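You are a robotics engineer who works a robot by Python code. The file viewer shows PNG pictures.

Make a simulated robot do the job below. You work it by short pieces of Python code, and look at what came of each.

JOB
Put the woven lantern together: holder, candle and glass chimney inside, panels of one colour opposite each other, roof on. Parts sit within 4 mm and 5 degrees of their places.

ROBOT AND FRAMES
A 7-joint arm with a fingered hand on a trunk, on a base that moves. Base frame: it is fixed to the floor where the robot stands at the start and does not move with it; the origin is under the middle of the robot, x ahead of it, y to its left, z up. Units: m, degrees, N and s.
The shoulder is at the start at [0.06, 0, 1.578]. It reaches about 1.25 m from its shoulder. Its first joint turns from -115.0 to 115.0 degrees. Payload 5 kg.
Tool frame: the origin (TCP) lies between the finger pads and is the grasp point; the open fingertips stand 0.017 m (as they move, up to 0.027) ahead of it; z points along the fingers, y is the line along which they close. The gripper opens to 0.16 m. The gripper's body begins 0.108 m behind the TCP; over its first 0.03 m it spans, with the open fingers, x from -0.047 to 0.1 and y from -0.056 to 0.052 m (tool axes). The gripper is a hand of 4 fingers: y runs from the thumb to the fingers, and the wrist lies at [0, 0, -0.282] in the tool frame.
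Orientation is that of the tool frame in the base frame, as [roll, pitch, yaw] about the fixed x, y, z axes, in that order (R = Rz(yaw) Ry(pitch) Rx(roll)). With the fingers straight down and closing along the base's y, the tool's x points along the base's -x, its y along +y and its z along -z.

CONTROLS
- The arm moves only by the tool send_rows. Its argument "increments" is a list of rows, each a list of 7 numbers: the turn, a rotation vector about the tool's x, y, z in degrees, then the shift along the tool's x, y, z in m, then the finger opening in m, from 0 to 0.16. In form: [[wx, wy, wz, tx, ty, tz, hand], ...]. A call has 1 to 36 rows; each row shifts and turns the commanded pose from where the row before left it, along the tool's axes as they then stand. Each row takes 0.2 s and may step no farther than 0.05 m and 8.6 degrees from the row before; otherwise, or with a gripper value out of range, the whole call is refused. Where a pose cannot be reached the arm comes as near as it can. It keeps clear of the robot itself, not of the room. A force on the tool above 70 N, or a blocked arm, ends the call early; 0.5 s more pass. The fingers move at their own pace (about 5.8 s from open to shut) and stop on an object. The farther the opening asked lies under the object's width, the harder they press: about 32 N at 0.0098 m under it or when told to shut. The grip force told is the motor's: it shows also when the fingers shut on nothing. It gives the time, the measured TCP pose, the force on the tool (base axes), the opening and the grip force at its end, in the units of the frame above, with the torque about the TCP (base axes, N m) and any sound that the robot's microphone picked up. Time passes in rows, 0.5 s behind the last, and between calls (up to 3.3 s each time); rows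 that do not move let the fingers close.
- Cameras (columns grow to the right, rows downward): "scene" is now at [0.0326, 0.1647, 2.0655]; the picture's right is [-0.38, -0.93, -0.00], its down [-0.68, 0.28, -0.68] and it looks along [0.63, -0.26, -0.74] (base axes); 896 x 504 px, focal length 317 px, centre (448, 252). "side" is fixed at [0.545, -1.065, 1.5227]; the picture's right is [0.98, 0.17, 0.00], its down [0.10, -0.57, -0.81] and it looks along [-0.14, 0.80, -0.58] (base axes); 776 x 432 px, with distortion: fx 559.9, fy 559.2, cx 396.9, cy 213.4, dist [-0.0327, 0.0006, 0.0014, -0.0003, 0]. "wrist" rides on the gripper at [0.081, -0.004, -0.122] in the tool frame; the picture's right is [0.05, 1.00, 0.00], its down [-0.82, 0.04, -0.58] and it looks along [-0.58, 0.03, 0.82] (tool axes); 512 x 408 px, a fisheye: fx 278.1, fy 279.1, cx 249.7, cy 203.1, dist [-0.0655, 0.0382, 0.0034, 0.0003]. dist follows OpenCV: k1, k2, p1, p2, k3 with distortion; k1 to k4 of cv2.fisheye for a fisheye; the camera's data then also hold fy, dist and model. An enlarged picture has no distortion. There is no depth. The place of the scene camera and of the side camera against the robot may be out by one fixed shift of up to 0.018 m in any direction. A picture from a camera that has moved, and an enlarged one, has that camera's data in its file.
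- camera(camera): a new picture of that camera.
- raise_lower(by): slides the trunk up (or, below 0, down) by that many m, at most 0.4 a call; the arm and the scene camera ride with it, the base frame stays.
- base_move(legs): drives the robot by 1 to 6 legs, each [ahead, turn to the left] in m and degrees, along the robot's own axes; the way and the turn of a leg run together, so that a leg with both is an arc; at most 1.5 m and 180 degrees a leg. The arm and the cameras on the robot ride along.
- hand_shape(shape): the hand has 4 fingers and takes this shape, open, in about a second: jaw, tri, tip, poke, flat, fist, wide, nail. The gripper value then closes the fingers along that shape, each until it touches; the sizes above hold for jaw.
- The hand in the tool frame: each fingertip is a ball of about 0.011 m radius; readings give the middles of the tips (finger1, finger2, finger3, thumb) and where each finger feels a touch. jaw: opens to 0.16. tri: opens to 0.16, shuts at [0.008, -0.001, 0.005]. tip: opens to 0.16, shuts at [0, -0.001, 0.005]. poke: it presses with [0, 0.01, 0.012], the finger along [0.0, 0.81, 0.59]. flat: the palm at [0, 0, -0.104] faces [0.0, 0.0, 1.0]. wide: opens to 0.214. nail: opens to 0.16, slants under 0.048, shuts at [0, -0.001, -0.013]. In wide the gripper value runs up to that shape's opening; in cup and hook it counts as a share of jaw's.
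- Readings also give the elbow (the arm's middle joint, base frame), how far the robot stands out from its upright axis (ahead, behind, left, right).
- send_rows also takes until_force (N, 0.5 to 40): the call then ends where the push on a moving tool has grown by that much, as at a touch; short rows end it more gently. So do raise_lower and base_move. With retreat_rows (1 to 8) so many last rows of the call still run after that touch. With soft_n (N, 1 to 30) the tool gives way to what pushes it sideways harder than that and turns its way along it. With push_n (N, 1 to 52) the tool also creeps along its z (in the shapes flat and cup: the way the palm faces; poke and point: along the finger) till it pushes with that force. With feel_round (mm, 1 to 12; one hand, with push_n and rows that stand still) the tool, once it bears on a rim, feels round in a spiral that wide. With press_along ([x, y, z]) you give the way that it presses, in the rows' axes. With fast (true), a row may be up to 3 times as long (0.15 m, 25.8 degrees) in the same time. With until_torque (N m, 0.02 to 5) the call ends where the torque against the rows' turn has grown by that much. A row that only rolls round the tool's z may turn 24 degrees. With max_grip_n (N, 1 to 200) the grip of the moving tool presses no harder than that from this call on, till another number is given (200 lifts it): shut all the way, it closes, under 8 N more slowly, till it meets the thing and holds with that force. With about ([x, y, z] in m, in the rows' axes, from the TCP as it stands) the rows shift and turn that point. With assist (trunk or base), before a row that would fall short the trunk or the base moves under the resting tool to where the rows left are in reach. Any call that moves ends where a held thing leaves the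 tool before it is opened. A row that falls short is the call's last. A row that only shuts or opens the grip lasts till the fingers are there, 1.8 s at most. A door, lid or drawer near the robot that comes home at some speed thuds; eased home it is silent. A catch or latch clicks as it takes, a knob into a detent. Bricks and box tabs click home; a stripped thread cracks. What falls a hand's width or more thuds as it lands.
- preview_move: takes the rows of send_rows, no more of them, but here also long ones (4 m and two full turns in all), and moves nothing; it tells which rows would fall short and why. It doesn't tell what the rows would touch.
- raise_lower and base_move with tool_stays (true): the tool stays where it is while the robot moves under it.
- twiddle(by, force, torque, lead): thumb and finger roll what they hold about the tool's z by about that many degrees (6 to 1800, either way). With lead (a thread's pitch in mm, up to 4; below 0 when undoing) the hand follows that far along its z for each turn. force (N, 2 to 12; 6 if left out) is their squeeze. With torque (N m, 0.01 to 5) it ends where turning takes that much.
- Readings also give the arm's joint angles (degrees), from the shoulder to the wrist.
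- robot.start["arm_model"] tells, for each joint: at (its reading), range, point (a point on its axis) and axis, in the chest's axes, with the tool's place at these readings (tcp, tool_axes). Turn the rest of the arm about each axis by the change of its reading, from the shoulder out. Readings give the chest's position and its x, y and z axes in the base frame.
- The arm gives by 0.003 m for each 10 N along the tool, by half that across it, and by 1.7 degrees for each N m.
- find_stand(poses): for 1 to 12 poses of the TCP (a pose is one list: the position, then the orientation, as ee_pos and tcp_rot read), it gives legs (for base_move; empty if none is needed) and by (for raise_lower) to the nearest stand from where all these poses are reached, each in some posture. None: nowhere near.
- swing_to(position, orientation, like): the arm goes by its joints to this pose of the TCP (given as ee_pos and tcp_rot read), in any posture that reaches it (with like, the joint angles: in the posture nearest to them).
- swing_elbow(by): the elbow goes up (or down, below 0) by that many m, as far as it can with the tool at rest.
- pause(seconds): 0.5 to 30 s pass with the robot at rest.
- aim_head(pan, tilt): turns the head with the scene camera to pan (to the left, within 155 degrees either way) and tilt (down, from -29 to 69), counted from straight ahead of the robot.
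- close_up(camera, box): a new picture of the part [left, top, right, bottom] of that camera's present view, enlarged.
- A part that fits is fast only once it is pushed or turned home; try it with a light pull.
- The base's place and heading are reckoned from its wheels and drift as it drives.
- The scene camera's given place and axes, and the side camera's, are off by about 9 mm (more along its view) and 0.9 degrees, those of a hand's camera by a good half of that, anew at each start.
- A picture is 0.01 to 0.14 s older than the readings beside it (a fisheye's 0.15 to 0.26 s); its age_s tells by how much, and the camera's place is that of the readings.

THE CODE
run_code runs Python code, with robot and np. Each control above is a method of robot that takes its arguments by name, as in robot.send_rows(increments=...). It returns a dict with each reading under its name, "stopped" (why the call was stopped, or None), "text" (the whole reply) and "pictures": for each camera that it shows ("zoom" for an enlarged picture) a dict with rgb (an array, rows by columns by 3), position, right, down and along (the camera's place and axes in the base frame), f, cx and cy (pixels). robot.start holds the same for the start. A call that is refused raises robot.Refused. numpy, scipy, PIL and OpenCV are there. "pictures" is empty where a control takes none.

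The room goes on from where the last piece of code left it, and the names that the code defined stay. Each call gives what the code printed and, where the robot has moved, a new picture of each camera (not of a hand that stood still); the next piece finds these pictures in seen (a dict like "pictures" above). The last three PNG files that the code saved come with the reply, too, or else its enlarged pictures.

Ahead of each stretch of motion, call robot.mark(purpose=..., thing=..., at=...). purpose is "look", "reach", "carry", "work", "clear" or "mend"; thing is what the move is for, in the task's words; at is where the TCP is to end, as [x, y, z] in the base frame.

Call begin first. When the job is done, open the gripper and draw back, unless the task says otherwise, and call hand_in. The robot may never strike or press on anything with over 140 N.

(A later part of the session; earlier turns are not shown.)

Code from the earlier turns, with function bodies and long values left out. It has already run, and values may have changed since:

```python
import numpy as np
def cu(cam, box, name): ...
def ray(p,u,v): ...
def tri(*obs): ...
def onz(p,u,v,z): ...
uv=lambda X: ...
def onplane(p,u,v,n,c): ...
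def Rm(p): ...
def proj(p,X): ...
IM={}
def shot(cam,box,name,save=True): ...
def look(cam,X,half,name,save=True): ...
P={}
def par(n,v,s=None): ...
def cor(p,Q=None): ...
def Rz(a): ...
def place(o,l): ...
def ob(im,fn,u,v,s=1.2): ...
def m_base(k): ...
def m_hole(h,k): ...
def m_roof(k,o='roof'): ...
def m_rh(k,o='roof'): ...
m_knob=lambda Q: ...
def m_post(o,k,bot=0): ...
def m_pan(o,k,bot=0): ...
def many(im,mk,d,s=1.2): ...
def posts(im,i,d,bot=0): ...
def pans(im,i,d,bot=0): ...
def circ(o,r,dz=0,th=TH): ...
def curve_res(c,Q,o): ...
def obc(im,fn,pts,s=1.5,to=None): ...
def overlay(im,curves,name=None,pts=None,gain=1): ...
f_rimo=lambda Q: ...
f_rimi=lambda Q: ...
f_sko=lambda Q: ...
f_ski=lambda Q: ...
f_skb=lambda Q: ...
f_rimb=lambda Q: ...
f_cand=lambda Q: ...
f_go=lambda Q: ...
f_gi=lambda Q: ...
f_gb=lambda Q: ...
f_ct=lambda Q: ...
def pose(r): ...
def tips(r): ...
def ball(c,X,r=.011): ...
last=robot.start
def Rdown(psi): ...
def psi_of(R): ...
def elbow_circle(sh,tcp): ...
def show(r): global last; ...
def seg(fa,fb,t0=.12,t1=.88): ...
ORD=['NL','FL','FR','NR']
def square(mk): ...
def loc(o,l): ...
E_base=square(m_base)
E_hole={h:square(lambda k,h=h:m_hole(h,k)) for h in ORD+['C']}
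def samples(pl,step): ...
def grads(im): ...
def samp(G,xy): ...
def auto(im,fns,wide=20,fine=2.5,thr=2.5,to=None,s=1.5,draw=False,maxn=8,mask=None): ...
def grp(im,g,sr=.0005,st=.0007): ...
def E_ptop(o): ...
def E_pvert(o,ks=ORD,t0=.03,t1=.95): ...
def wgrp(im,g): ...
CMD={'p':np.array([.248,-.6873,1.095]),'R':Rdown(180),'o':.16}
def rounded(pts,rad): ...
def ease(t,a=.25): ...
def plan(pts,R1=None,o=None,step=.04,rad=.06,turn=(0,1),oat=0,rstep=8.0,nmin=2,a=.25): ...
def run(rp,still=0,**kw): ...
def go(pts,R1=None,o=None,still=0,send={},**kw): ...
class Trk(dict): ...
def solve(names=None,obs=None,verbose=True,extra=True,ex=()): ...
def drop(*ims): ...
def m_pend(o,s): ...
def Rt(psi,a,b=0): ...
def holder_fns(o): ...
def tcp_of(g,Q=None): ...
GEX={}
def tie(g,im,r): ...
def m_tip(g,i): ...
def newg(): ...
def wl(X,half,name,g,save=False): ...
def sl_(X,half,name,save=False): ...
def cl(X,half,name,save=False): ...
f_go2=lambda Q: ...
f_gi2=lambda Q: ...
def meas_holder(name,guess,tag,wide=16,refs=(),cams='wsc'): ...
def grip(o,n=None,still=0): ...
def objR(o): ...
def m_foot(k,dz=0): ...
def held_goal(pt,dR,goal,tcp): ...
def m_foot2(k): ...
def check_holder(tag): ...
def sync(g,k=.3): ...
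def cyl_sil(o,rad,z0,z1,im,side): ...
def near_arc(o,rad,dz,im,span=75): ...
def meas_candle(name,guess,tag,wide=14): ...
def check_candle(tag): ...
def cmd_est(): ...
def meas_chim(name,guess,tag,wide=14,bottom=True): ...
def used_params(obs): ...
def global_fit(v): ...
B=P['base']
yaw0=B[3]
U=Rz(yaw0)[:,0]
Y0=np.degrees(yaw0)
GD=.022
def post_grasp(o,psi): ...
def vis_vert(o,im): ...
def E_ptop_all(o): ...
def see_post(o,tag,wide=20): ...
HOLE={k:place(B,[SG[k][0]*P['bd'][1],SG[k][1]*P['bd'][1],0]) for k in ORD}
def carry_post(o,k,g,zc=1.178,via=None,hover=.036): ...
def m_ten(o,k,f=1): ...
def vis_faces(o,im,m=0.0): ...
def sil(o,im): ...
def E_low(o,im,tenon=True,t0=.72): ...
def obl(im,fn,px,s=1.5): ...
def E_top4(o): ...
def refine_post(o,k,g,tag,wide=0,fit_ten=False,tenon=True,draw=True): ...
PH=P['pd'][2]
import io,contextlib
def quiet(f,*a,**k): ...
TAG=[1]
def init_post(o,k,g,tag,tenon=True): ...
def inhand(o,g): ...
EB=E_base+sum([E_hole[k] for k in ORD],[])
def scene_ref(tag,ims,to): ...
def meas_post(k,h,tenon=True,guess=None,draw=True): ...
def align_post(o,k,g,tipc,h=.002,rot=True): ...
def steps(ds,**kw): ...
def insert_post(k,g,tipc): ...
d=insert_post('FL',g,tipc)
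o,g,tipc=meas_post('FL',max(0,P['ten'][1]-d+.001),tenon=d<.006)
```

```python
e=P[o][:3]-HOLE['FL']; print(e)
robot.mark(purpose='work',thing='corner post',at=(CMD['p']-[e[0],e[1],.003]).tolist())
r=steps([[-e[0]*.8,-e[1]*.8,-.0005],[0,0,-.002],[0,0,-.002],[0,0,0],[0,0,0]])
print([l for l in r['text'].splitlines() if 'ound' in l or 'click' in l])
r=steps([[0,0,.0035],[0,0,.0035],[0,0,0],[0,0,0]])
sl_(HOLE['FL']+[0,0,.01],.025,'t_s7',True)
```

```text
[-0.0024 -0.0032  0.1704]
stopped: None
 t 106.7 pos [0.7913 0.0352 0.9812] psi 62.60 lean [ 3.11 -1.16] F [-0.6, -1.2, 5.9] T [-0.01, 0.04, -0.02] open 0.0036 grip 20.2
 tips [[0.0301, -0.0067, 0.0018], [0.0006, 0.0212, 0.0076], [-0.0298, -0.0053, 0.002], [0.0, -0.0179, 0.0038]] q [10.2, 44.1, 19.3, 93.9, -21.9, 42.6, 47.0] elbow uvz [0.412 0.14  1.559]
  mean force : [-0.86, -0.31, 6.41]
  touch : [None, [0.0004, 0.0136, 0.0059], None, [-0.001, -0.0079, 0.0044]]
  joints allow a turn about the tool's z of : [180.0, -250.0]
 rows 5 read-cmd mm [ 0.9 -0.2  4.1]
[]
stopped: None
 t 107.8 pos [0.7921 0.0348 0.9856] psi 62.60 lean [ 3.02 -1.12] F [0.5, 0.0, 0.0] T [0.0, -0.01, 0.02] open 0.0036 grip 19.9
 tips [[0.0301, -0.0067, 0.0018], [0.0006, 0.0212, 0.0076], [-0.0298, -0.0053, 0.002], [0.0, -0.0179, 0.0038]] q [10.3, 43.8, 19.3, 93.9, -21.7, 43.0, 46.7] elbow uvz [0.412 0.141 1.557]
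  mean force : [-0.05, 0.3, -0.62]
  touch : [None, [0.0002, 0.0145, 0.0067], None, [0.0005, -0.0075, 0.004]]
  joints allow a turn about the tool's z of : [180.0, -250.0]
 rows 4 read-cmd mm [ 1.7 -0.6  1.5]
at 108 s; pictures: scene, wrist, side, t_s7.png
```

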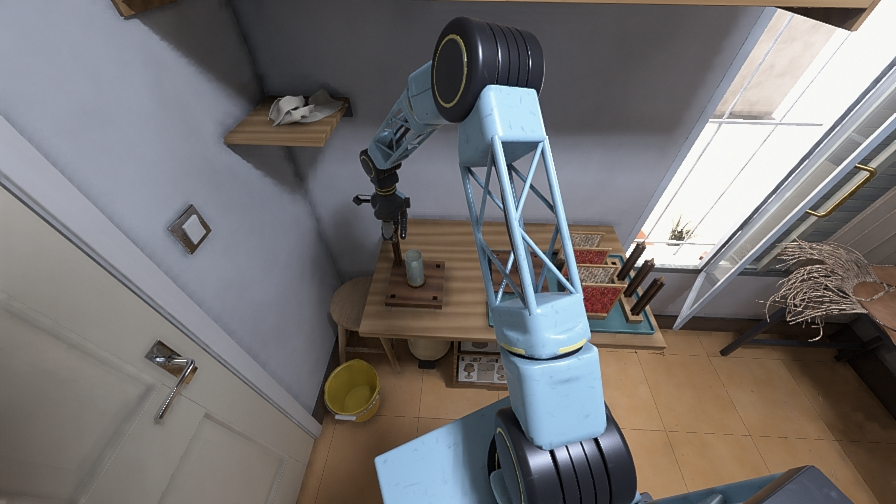

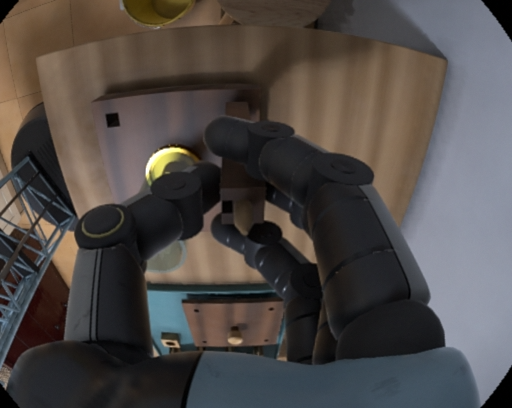

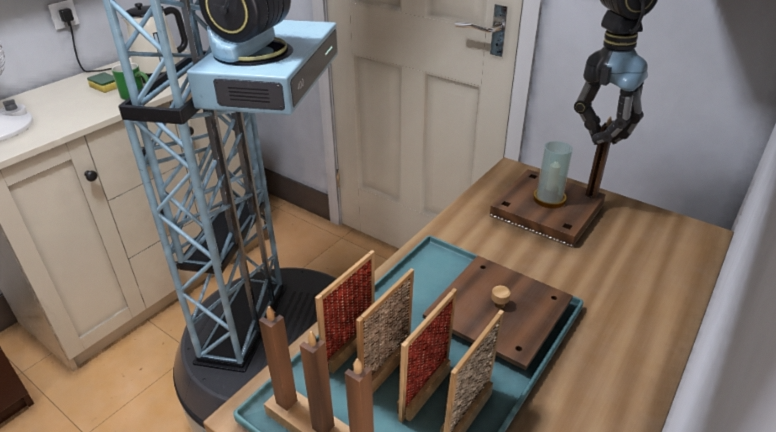

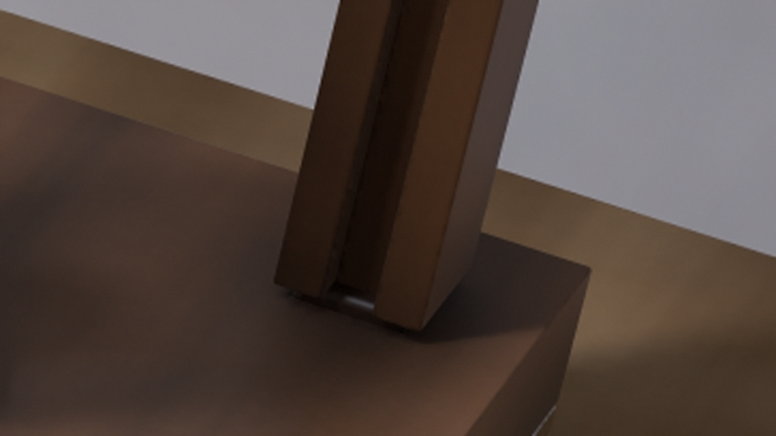

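```python
z0=pose(last)[0][2]
r=steps([[0,0,-.003]]*5+[[0,0,0]]*2); print(r['text'])
sl_(HOLE['FL']+[0,0,.01],.025,'t_s8',True)
z1_=pose(r)[0][2]
r=steps([[0,0,.005]]*2+[[0,0,.0045]]+[[0,0,0]]*2)
sl_(HOLE['FL']+[0,0,.01],.025,'t_s9',True); print((z0-z1_)*1000)
```

```text
stopped: None
 t 109.2 pos [0.7907 0.0342 0.9706] psi 62.70 lean [ 3.16 -1.29] F [-0.2, -0.6, 6.4] T [0.01, 0.01, -0.03] open 0.0043 grip 19.8
 tips [[0.0301, -0.0067, 0.0018], [-0.0004, 0.0206, 0.0061], [-0.0298, -0.0053, 0.002], [0.0, -0.0179, 0.0038]] q [9.9, 44.8, 18.7, 94.2, -22.0, 41.7, 47.1] elbow uvz [0.418 0.14  1.556]
  mean force : [0.09, -0.51, 4.81]
  touch : [None, [0.0, 0.0132, 0.0053], None, [-0.0003, -0.0078, 0.0034]]
  joints allow a turn about the tool's z of : [180.0, -250.0]
 rows 7 read-cmd mm [ 0.3 -1.2  1.5]
time: 109.2
ee_pos: [0.7907, 0.0342, 0.9706]
tcp_rot: [176.6, -0.3, 62.7]
contact_force: [-0.2, -0.6, 6.4]
mean force: [0.09, -0.51, 4.81]
wrist_torque: [0.01, 0.01, -0.03]
opening: 0.0043
grip_force: 19.8
shape: jaw
fingertips: [[0.0301, -0.0067, 0.0018], [-0.0004, 0.0206, 0.0061], [-0.0298, -0.0053, 0.002], [0.0, -0.0179, 0.0038]]
touch: [-, [0.0, 0.0132, 0.0053], -, [-0.0003, -0.0078, 0.0034]]
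joint angles: [9.9, 44.8, 18.7, 94.2, -22.0, 41.7, 47.1]
elbow: [0.4375, -0.0548, 1.5563]
joints allow a turn about the tool's z of: [180.0, -250.0]
trunk travel left (down, up): [-0.582, 0.408]
robot x, y, heading: [-0.0027, -0.0002, 0.0]
stands out: [0.858, 0.31, 0.35, 0.35]
chest position: [-0.0009, -0.0003, 1.2274]
chest axes: [[1.0, 0.0, 0.0002], [0.0, 1.0, 0.0], [-0.0002, 0.0, 1.0]]
head pan, tilt: [-22.3, 47.4]
stopped: None
 t 110.3 pos [0.7903 0.0349 0.984 ] psi 62.70 lean [ 2.98 -1.2 ] F [-0.7, 0.7, 0.0] T [0.0, 0.01, 0.03] open 0.0039 grip 19.9
 tips [[0.0301, -0.0067, 0.0018], [-0.0004, 0.0206, 0.0061], [-0.0298, -0.0053, 0.002], [0.0, -0.0179, 0.0038]] q [10.0, 43.8, 19.0, 94.0, -21.5, 42.7, 46.6] elbow uvz [0.412 0.141 1.56 ]
  mean force : [-0.08, 0.1, -0.26]
  touch : [None, [0.0009, 0.0129, 0.0057], None, [0.0, -0.0086, 0.0038]]
  joints allow a turn about the tool's z of : [180.0, -250.0]
 rows 5 read-cmd mm [-0.1 -0.5  0.4]
15.000000000000014
at 110 s; pictures: scene, wrist, side, t_s8.png, t_s9.png
```

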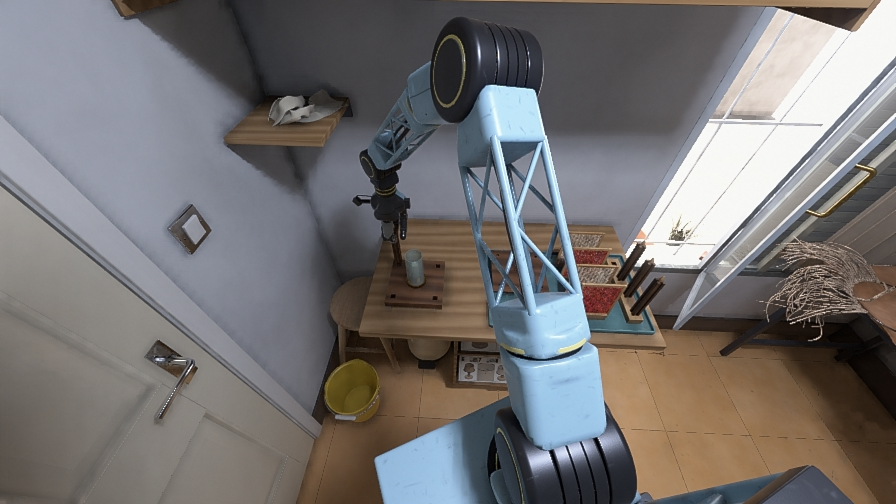

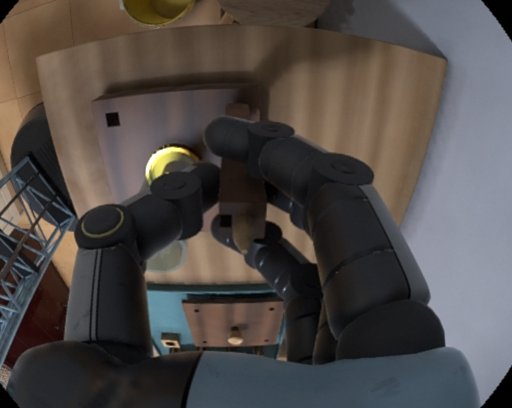

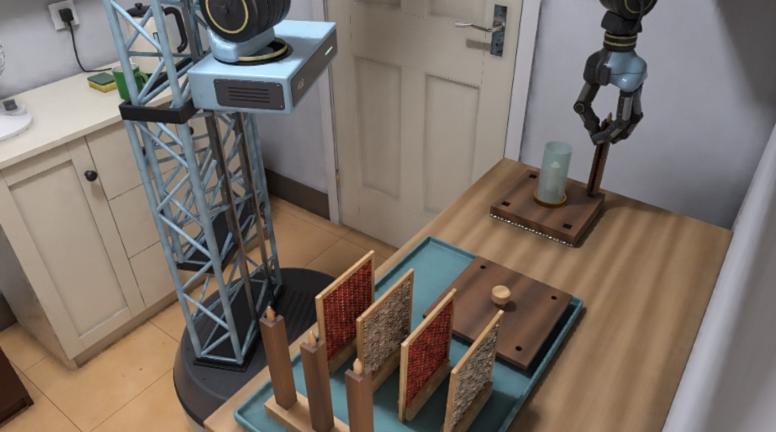

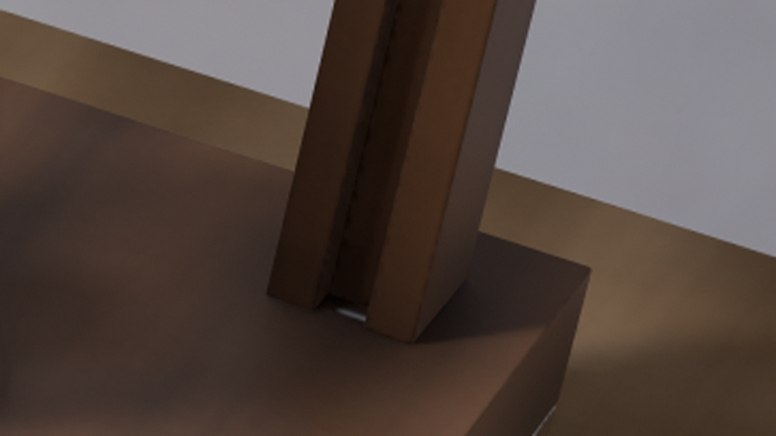

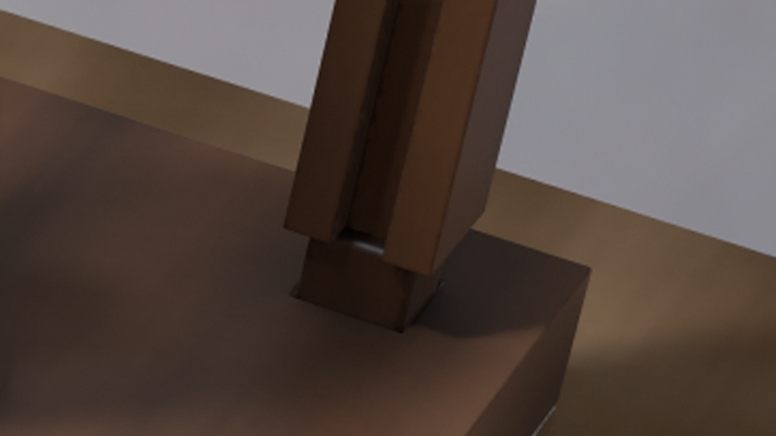

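```python
r=steps([[0,0,-.004]]*4,until_force=3)
sl_(HOLE['FL']+[0,0,.01],.025,'t_s10',True)
def leave_to_post(o,psi,thing='corner post',zc=1.075):
    robot.mark(purpose='clear',thing=thing,at=[*map(float,CMD['p'][:2]),zc])
    grip(.038); CMD['p']=cmd_est(); tp,Rp=post_grasp(o,psi)
    robot.mark(purpose='reach',thing='corner post',at=tp.tolist())
    rp=plan([[*CMD['p'][:2],zc+.02],[*tp[:2],1.10],tp+[0,0,.065]],Rp,.044,rad=[.055,.05],turn=(.15,.9),oat=.1,step=.044,a=.2)
    t=robot.preview_move(increments=rp[0][:36])['text']
    if not t.startswith('every row'): print(t); return None
    run(rp,still=1); return tp
def check_post(k,draw=False):
    TAG[0]+=1; tag=str(TAG[0]); o='P'+k
    par(o,[*(HOLE[k]+[0,0,PH]),yaw0,0,0],[1,1,.001,.02,.1,.1])
    sl_(P[o][:3]-[0,0,.08],.085,'q_s'+tag); cl(P[o][:3]-[0,0,.08],.085,'q_c'+tag)
    with contextlib.redirect_stdout(io.StringIO()):
        scene_ref(tag,['q_c'+tag],[])
        for it in range(3):
            L=[]
            for im in ('q_s'+tag,'q_c'+tag): auto(im,E_low(o,im,False,.02)+E_top4(o),wide=3 if it==0 else 0,to=L,fine=4 if it==0 else 2.5,draw=draw and it==2)
            solve([o],L,extra=False,verbose=False)
    print(k,'top off (u,v,z) mm',uv(P[o][:3]-HOLE[k]-[0,0,PH])*1000,'yaw',np.degrees(P[o][3]-yaw0).round(2),'lean',np.degrees(P[o][4:]).round(2),'pts',sum(len(x[2]) for x in L))
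MP=np.array([0,.003,.0053])
if pose(r)[0][2]<.974:
    tp=leave_to_post('post3',Y0)
    check_post('FL',True)
    g,e,n=quiet(see_post,'post3','3')
```

```text
stopped: stopped in row 4: the force on the tool changed by as much as was asked; the commanded pose now lies on the row's line, as far along as the tool got
 t 111.8 pos [0.7926 0.0356 0.9724] psi 62.70 lean [ 2.98 -1.2 ] F [-0.6, 0.8, 1.4] T [0.02, -0.03, 0.02] open 0.0039 grip 20.1
 tips [[0.0301, -0.0067, 0.0018], [-0.0004, 0.0206, 0.0061], [-0.0298, -0.0053, 0.002], [0.0, -0.0179, 0.0038]] q [9.6, 44.8, 18.5, 93.9, -21.7, 41.8, 46.9] elbow uvz [0.417 0.144 1.555]
  touch : [None, [0.0005, 0.0136, 0.0049], None, [0.0004, -0.0086, 0.0045]]
  joints allow a turn about the tool's z of : [180.0, -250.0]
  stopped in row 4 : the force on the tool changed by as much as was asked; the commanded pose now lies on the row's line, as far along as the tool got
 rows 4 read-cmd mm [0. 0. 0.]
stopped: None
 t 113.7 pos [0.7926 0.0357 0.972 ] psi 62.70 lean [ 2.98 -1.2 ] F [-0.9, -0.6, -0.2] T [0.0, 0.0, 0.0] open 0.039 grip 0.0
 tips [[0.03, 0.0287, 0.0066], [-0.0002, 0.0332, 0.0062], [-0.0301, 0.029, 0.0069], [0.0003, -0.0322, 0.0039]] q [9.6, 44.8, 18.5, 94.0, -21.7, 41.8, 46.9] elbow uvz [0.417 0.144 1.555]
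  mean force : [-0.06, -0.15, 0.53]
  joints allow a turn about the tool's z of : [180.0, -250.0]
stopped: None
 t 119.3 pos [ 0.4319 -0.6577  1.0515] psi -25.80 lean [-2.   -3.91] F [0.9, -0.4, -0.3] T [0.0, -0.03, 0.0] open 0.0433 grip 0.0
 tips [[0.0292, 0.0319, 0.0073], [-0.0008, 0.0321, 0.0063], [-0.0304, 0.0324, 0.0078], [0.0008, -0.0351, 0.0037]] q [55.9, 40.2, -4.7, 88.1, -0.9, 49.4, 57.0] elbow uvz [ 0.361 -0.156  1.582]
  joints allow a turn about the tool's z of : [150.0, -270.0]
 rows 27 read-cmd mm [-1.   0.5  2.3]
FL top off (u,v,z) mm [-0.0694 -0.1411  0.2928] yaw -0.47 lean [ 0.11 -0.07] pts 263
{'p_w3': 0.46}
g33 [ 0.0046 -0.0005 -0.0011  0.0017  0.0009  0.0005] +- [0.0011 0.0015 0.0015 0.0004 0.0003 0.0005]
tcp-cmd [-0.069   1.3427  1.4562] pinch err [ 0.822  -3.6739 66.341 ]
at 119 s; pictures: scene, wrist, side, q_s7_o.png, q_c7_o.png, p_w3_o.png
```

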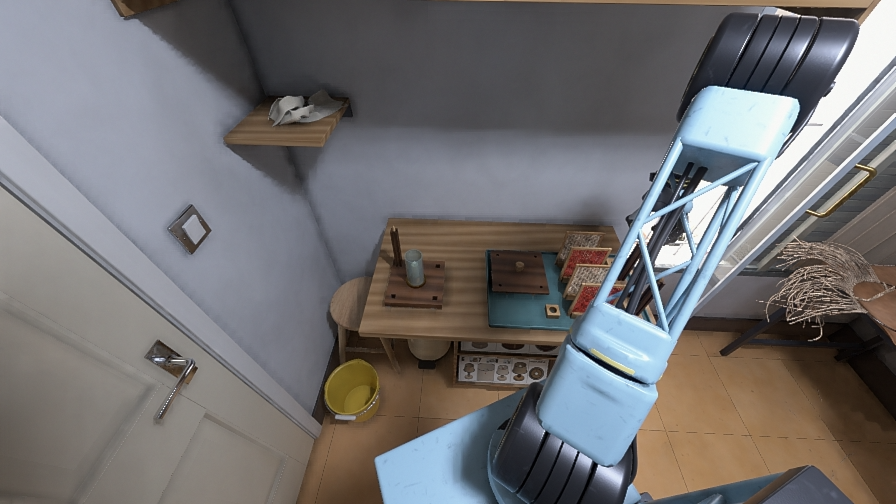

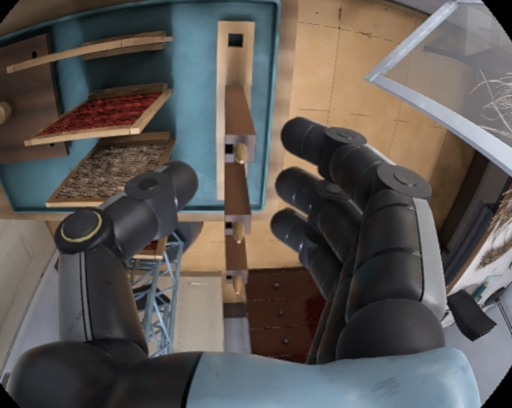

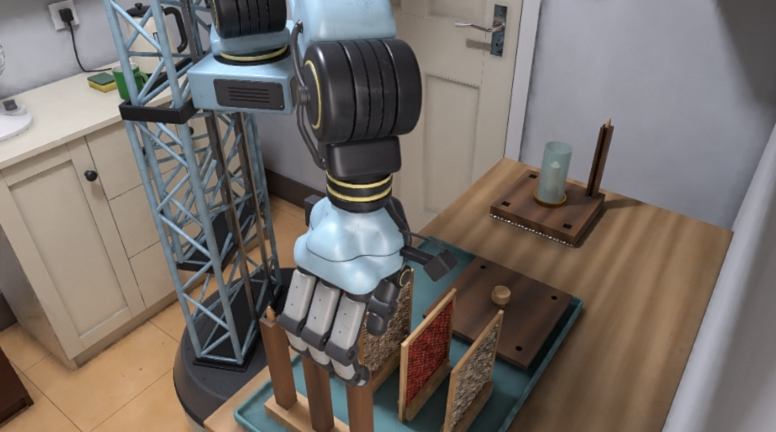

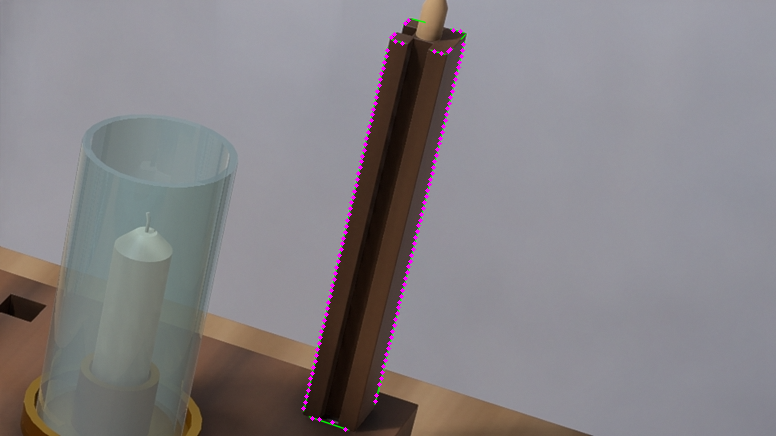

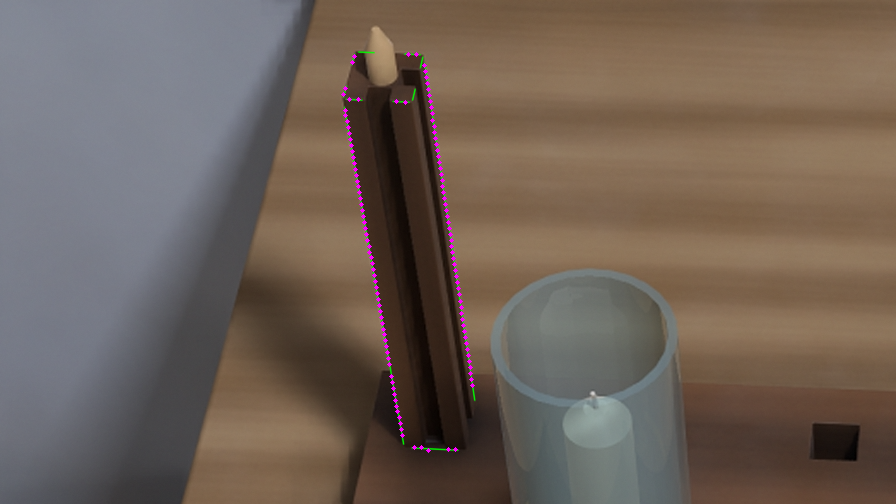

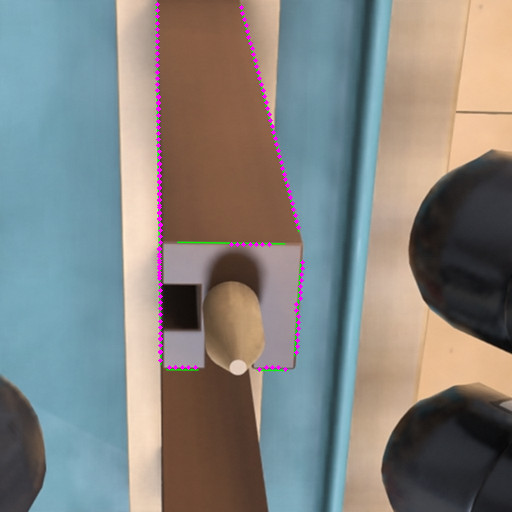

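```python
def take_post(o,tp,g,tag,force=14):
    sync(g,.8); r=go([tp],step=.018,still=1)
    g,e,n=quiet(see_post,o,tag)
    if not r['stopped'] and 'touch' not in r and abs(e[0])<.0016 and abs(e[1])<.0025 and n>60:
        r=grip(0.0,force,still=3); return g,r.get('touch',[None]*4)[1] is not None
    return g,False
g,ok=take_post('post3',tp,g,'4')
if ok:
    r=carry_post('post3','NL',g,hover=.032)
    if r and not r['stopped']: o,g,tipc=meas_post('NL',.032)
```

```text
stopped: None
 t 120.8 pos [ 0.4331 -0.6589  0.9848] psi -25.80 lean [-1.96 -4.05] F [-0.4, 0.4, 0.1] T [-0.02, 0.01, 0.0] open 0.0433 grip 0.1
 tips [[0.0292, 0.0319, 0.0073], [-0.0008, 0.0321, 0.0063], [-0.0304, 0.0324, 0.0078], [0.0008, -0.0351, 0.0037]] q [55.7, 44.8, -5.0, 88.9, -0.3, 44.0, 56.8] elbow uvz [ 0.381 -0.17   1.551]
  joints allow a turn about the tool's z of : [150.0, -270.0]
 rows 6 read-cmd mm [ 0.2 -0.7  0.6]
{'p_w4': 0.14}
g34 [ 0.0001 -0.0017 -0.0004  0.0015  0.0001 -0.0009] +- [0.0012 0.0016 0.0015 0.0003 0.0002 0.0004]
tcp-cmd [ 0.2858 -0.9553 -0.6952] pinch err [-0.6683 -0.6611 -0.7605]
stopped: None
 t 123.5 pos [ 0.4337 -0.6594  0.9842] psi -25.80 lean [-1.96 -4.05] F [0.0, -0.9, 0.1] T [-0.08, -0.02, 0.01] open 0.0087 grip 14.0
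 tips [[0.0297, 0.0031, 0.0044], [0.0006, 0.0219, 0.0063], [-0.0299, -0.0008, 0.003], [0.0, -0.0168, 0.003]] q [55.6, 44.8, -5.1, 89.1, -0.3, 43.8, 56.9] elbow uvz [ 0.386 -0.168  1.552]
  mean force : [0.02, -0.01, 0.04]
  touch : [None, [-0.0001, 0.0138, 0.0062], None, [-0.0001, -0.0069, 0.0042]]
  joints allow a turn about the tool's z of : [150.0, -270.0]
stopped: None
 t 124.6 pos [ 0.4321 -0.6596  0.9949] psi -25.80 lean [-2.   -4.14] F [0.5, -0.4, -0.6] T [-0.01, 0.01, 0.0] open 0.0088 grip 14.3
 tips [[0.0297, 0.0031, 0.0044], [0.0006, 0.0219, 0.0063], [-0.0299, -0.0008, 0.003], [0.0, -0.0168, 0.003]] q [55.6, 44.0, -5.2, 88.9, -0.3, 44.6, 56.7] elbow uvz [ 0.38  -0.168  1.557]
  touch : [None, [0.0002, 0.0138, 0.0061], None, [0.0003, -0.0083, 0.004]]
  joints allow a turn about the tool's z of : [150.0, -270.0]
 rows 3 read-cmd mm [-0.5 -0.9  0.1]
every row is in reach
fingertips at the last pose, as now bent (base frame): [[0.608, -0.019, 1.168], [0.642, -0.028, 1.167], [0.644, -0.066, 1.169], [0.613, -0.054, 1.168]]
stopped: None
 t 135.7 pos [0.6683 0.0913 1.0136] psi 154.40 lean [1.9  4.19] F [-0.5, -0.2, -0.4] T [0.05, -0.03, 0.03] open 0.0076 grip 13.7
 tips [[0.0299, 0.0016, 0.0043], [0.0004, 0.0209, 0.006], [-0.0299, -0.0008, 0.003], [-0.0002, -0.0193, 0.004]] q [20.0, 35.0, 34.0, 112.5, -24.9, 37.4, -35.9] elbow uvz [0.367 0.082 1.613]
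  touch : [None, [0.0003, 0.0126, 0.0058], None, [-0.0005, -0.009, 0.0048]]
  joints allow a turn about the tool's z of : [280.0, -170.0]
 rows 51 read-cmd mm [2.6 0.6 0.6]
{'t_c8': 0.41, 't_s8': 0.35, 'tt_c8': 0.22, 'tt_s8': 0.18, 'tt_w8': 0.42}
pNL8 [ 0.6686  0.0922  1.0303 -0.4407  0.03   -0.0008] +- [0.0003 0.0003 0.0001 0.0041 0.0018 0.0016]

base shift px [0. 0.] TENON tip vs hole (u,v,z) [ 1.4356  5.9336 10.0482] yaw 0.45 lean [ 1.72 -0.04] tcp-cmd [ 1.1497 -0.0557 -0.5093]
pNL8 top [ -0.9351   3.5249 -17.5925] tip [ -1.2302  -6.156  173.4314] tool lean [1.9469 4.182 ]
at 136 s; pictures: scene, wrist, side, t_s8_o.png, t_c8_o.png, t_w8_o.png
```

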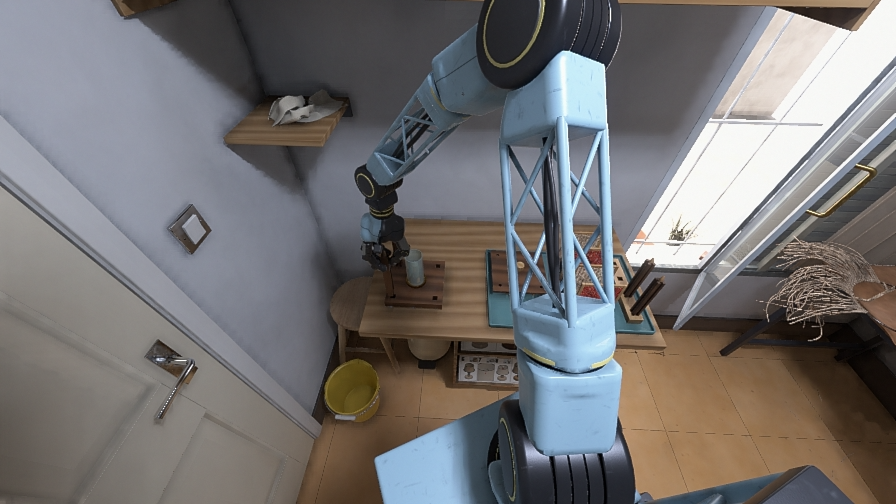

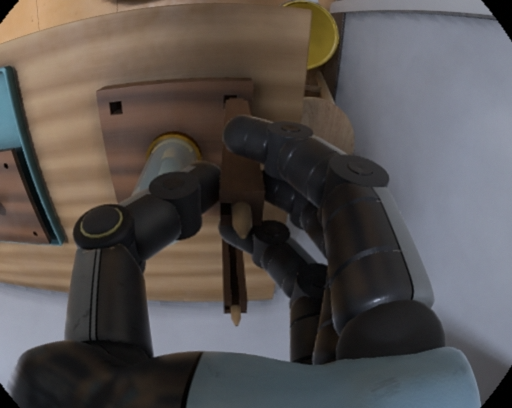

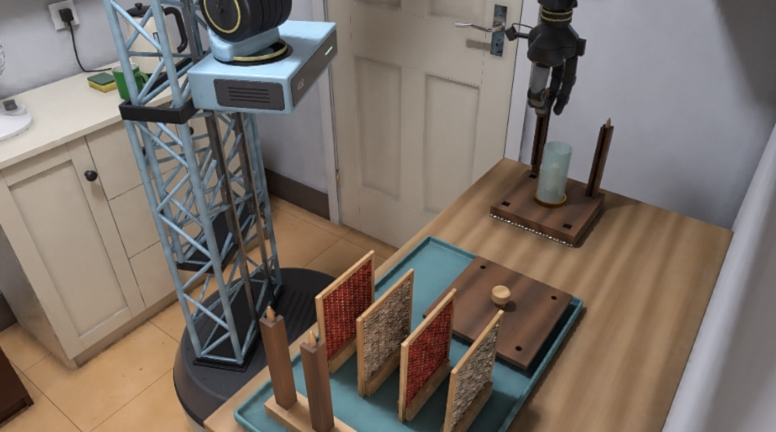

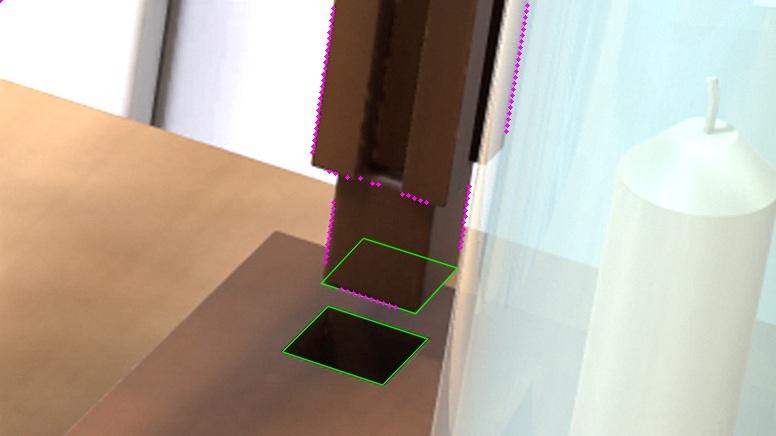

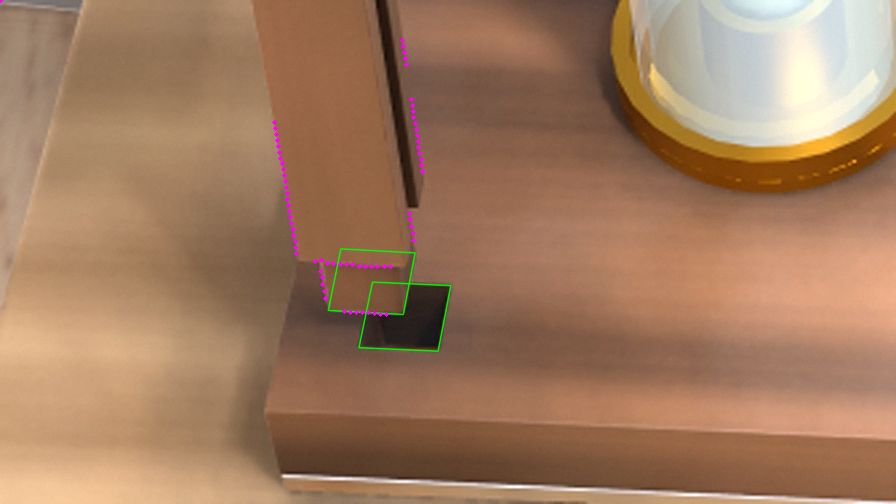

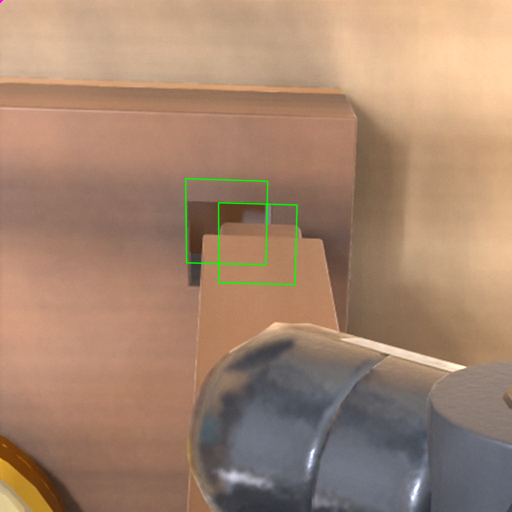

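```python
r=align_post(o,'NL',g,tipc)
o,g,tipc=meas_post('NL',.0237)
```

```text
stopped: None
 t 136.9 pos [0.665  0.0916 1.0055] psi 153.80 lean [1.28 2.82] F [-0.1, 0.9, -0.5] T [-0.04, -0.03, 0.0] open 0.0075 grip 13.7
 tips [[0.0299, 0.0016, 0.0043], [0.0004, 0.0209, 0.006], [-0.0299, -0.0008, 0.003], [-0.0002, -0.0193, 0.004]] q [18.3, 35.4, 32.5, 112.4, -25.9, 37.8, -34.1] elbow uvz [0.368 0.089 1.614]
  touch : [None, [-0.0004, 0.0133, 0.0056], None, [0.0004, -0.0093, 0.0035]]
  joints allow a turn about the tool's z of : [280.0, -170.0]
 rows 4 read-cmd mm [-0.3  1.   0.9]
{'t_c9': 0.34, 't_s9': 0.36, 'tt_c9': 0.21, 'tt_s9': 0.17, 'tt_w9': 0.4}
pNL9 [ 0.6666  0.0927  1.0229 -0.4457  0.0015 -0.0002] +- [0.0002 0.0003 0.0001 0.0042 0.0018 0.0015]

base shift px [0. 1.] TENON tip vs hole (u,v,z) [-0.6703  0.0947  2.5512] yaw 0.17 lean [ 0.09 -0.01] tcp-cmd [-0.6819  0.2114  0.4611]
pNL9 top [ -0.9393   3.5    -17.6745] tip [ -1.1709  -6.5416 173.3309] tool lean [1.3132 2.8033]
at 137 s; pictures: scene, wrist, side, t_s9_o.png, t_c9_o.png, t_w9_o.png
```

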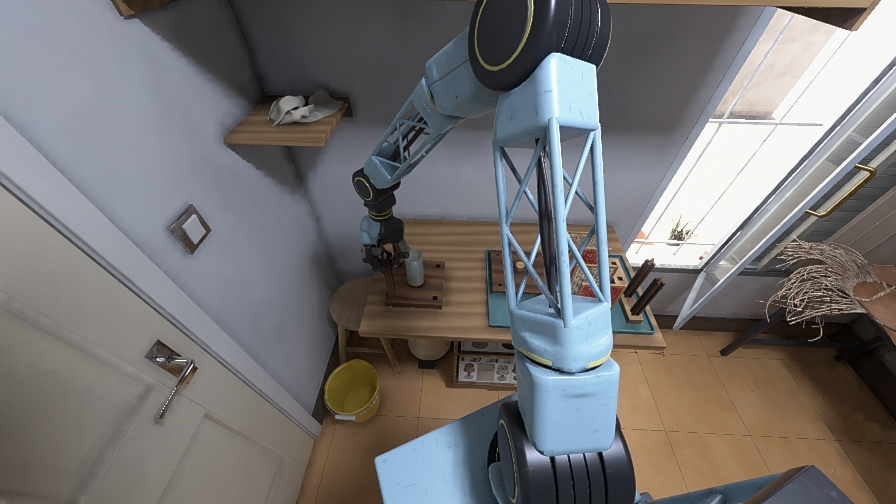

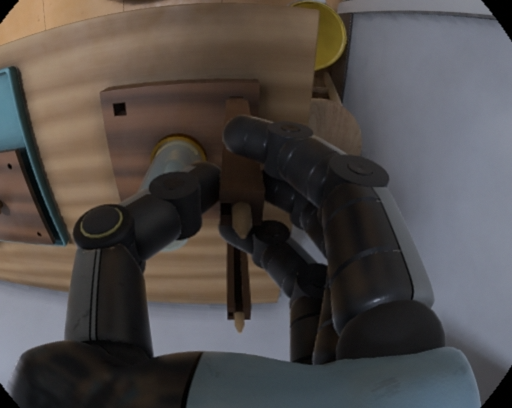

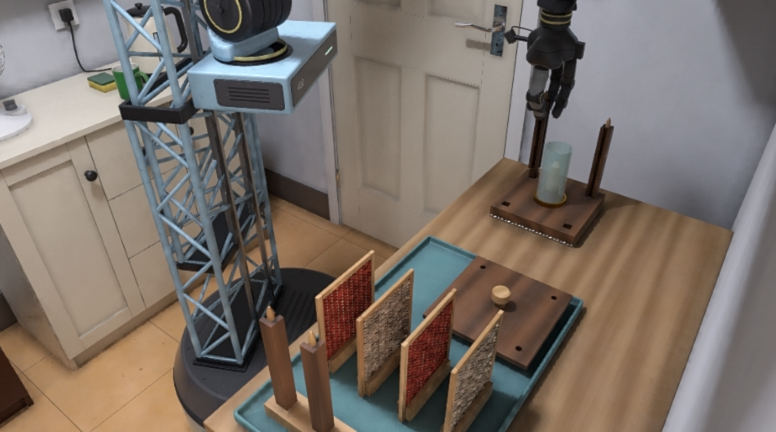

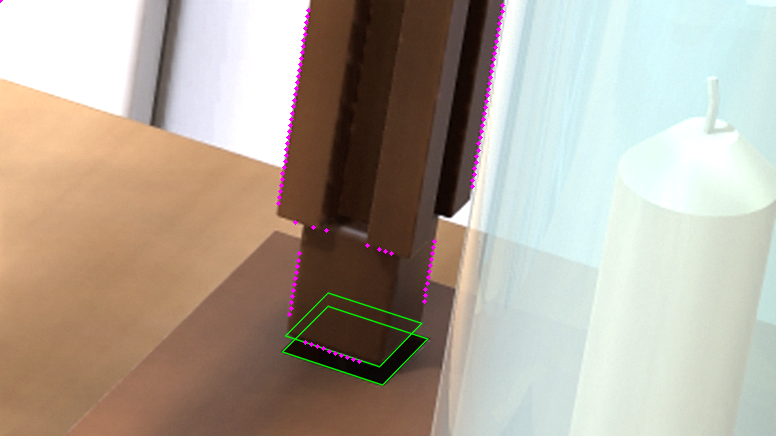

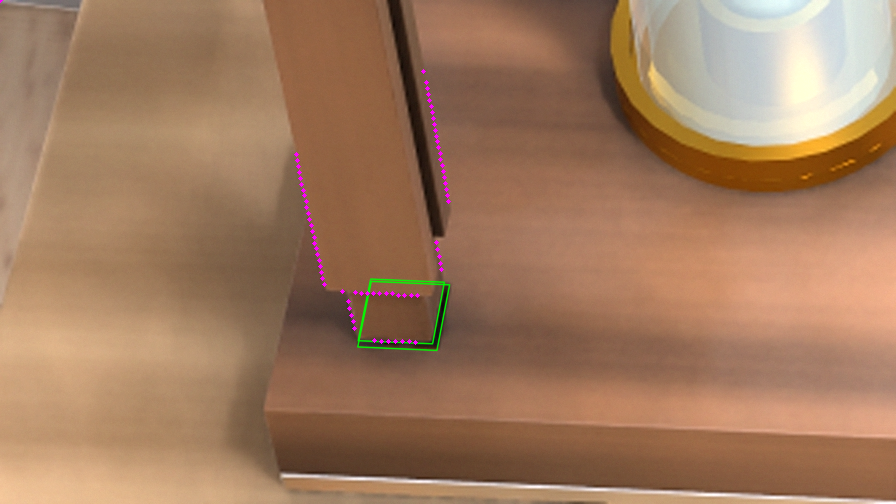

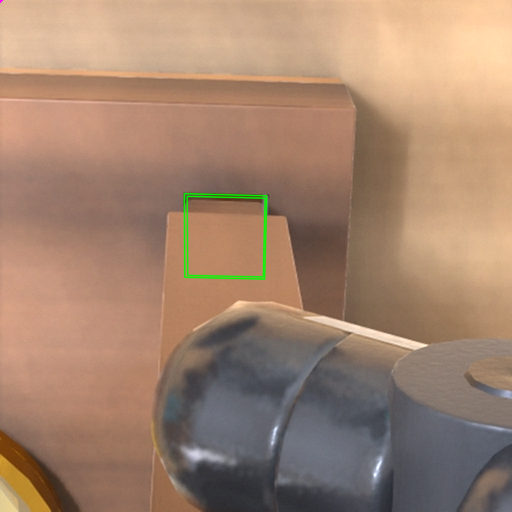

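```python
d=insert_post('NL',g,tipc+U*.0002)
sl_(HOLE['NL']+[0,0,.01],.025,'t_s11',True); cl(HOLE['NL']+[0,0,.01],.035,'t_c11',True)
```

```text
stopped: stopped in row 10: the force on the tool changed by as much as was asked; the commanded pose now lies on the row's line, as far along as the tool got
 t 139.6 pos [0.6664 0.0913 0.9817] psi 153.80 lean [1.37 2.78] F [0.0, -0.4, 1.3] T [-0.04, -0.01, -0.02] open 0.0078 grip 14.3
 tips [[0.0299, 0.0016, 0.0043], [0.0004, 0.0209, 0.006], [-0.0299, -0.0008, 0.003], [-0.0002, -0.0193, 0.004]] q [16.9, 37.3, 30.8, 112.6, -27.3, 35.5, -33.1] elbow uvz [0.376 0.097 1.605]
  touch : [None, [-0.0001, 0.0135, 0.0055], None, [-0.0004, -0.0085, 0.0039]]
  joints allow a turn about the tool's z of : [280.0, -170.0]
  stopped in row 10 : the force on the tool changed by as much as was asked; the commanded pose now lies on the row's line, as far along as the tool got
 rows 10 read-cmd mm [0. 0. 0.]
tenon in by mm 20.814059499915217
at 140 s; pictures: scene, wrist, side, t_s11.png, t_c11.png
```

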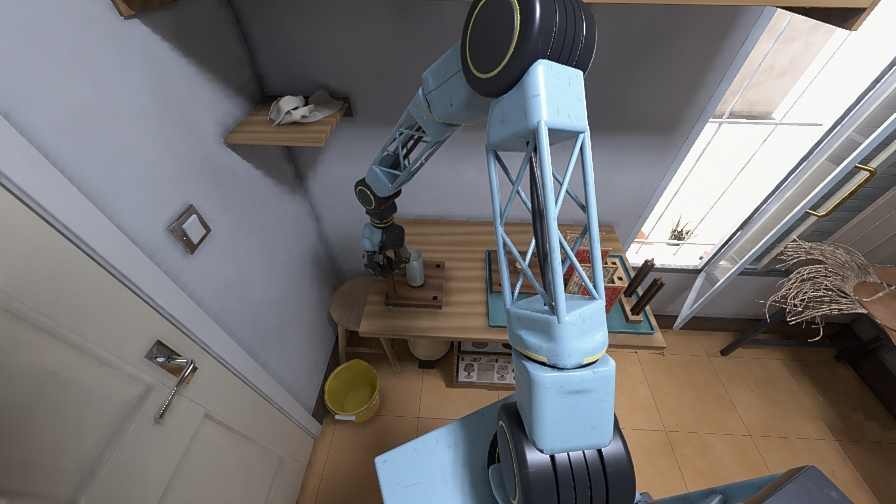

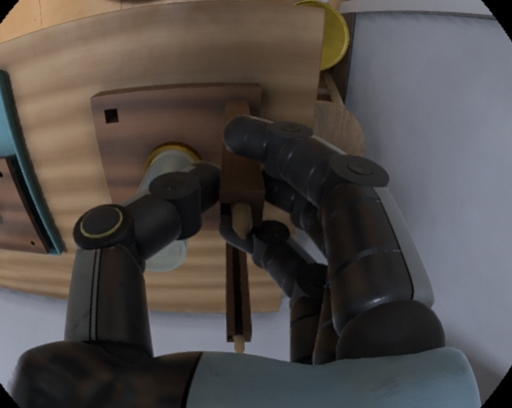

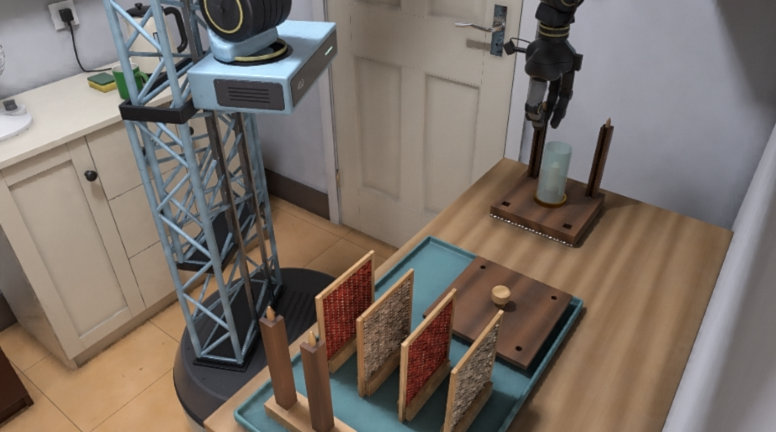

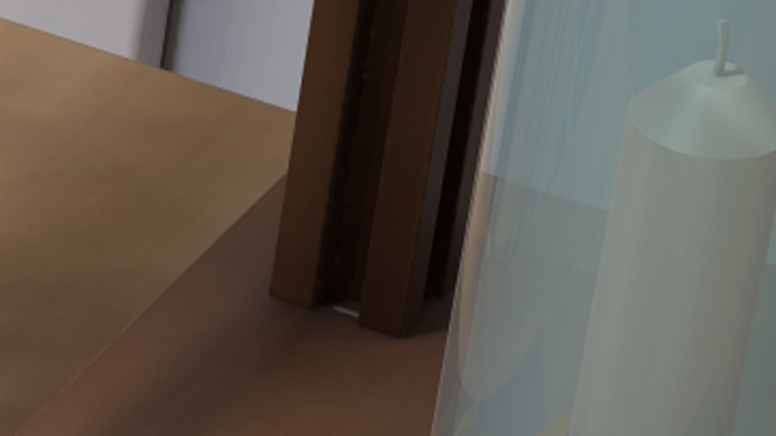

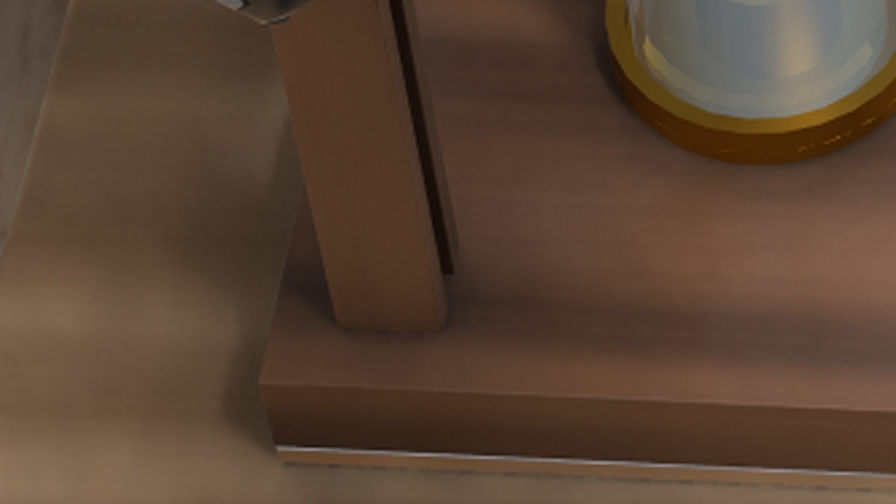

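```python
def post_grasp(o,psi):
    R=Rt(psi,3.8); return place(P[o],[0,0,-GD])-R@MP,R
MP=np.array([0,.0025,.0053])
tp=leave_to_post('post1',Y0+180)
check_post('NL'); check_post('FL')
g,e,n=quiet(see_post,'post1','5')
```

```text
stopped: None
 t 141.3 pos [0.6639 0.0904 0.9801] psi 153.80 lean [1.37 2.78] F [-0.8, -0.6, 0.9] T [-0.02, 0.02, -0.01] open 0.04 grip 0.0
 tips [[0.03, 0.0289, 0.0065], [-0.0006, 0.0334, 0.0045], [-0.0309, 0.0291, 0.0063], [0.0002, -0.0318, 0.0042]] q [17.0, 37.3, 30.8, 112.7, -27.3, 35.4, -33.1] elbow uvz [0.376 0.097 1.605]
  mean force : [0.16, 0.09, 0.33]
  joints allow a turn about the tool's z of : [280.0, -170.0]
stopped: None
 t 147.0 pos [ 0.3026 -0.603   1.0484] psi 153.90 lean [1.71 3.5 ] F [0.1, 0.3, -0.3] T [0.03, 0.0, -0.03] open 0.0439 grip 0.0
 tips [[0.0299, 0.0314, 0.0057], [0.0007, 0.0319, 0.0069], [-0.0297, 0.0337, 0.0057], [0.0, -0.0345, 0.0044]] q [89.8, 35.5, 27.5, 102.5, -16.8, 49.0, -119.0] elbow uvz [ 0.212 -0.253  1.614]
  joints allow a turn about the tool's z of : [350.0, -70.0]
 rows 27 read-cmd mm [-1.6  0.1 -0.9]
NL top off (u,v,z) mm [ 0.1336 -0.281   0.238 ] yaw 0.13 lean [0.08 0.1 ] pts 254
FL top off (u,v,z) mm [-0.0193 -0.197   0.4559] yaw -0.41 lean [ 0.12 -0.09] pts 264
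{'p_w5': 0.23}
g37 [-0.0008  0.001  -0.0006 -0.0012  0.0009 -0.0004] +- [0.001  0.0015 0.0017 0.0003 0.0003 0.0004]
tcp-cmd [-2.9255  1.7125 -1.3168] pinch err [-3.4586 -4.5693 63.5188]
at 147 s; pictures: scene, wrist, side, p_w5_o.png
```

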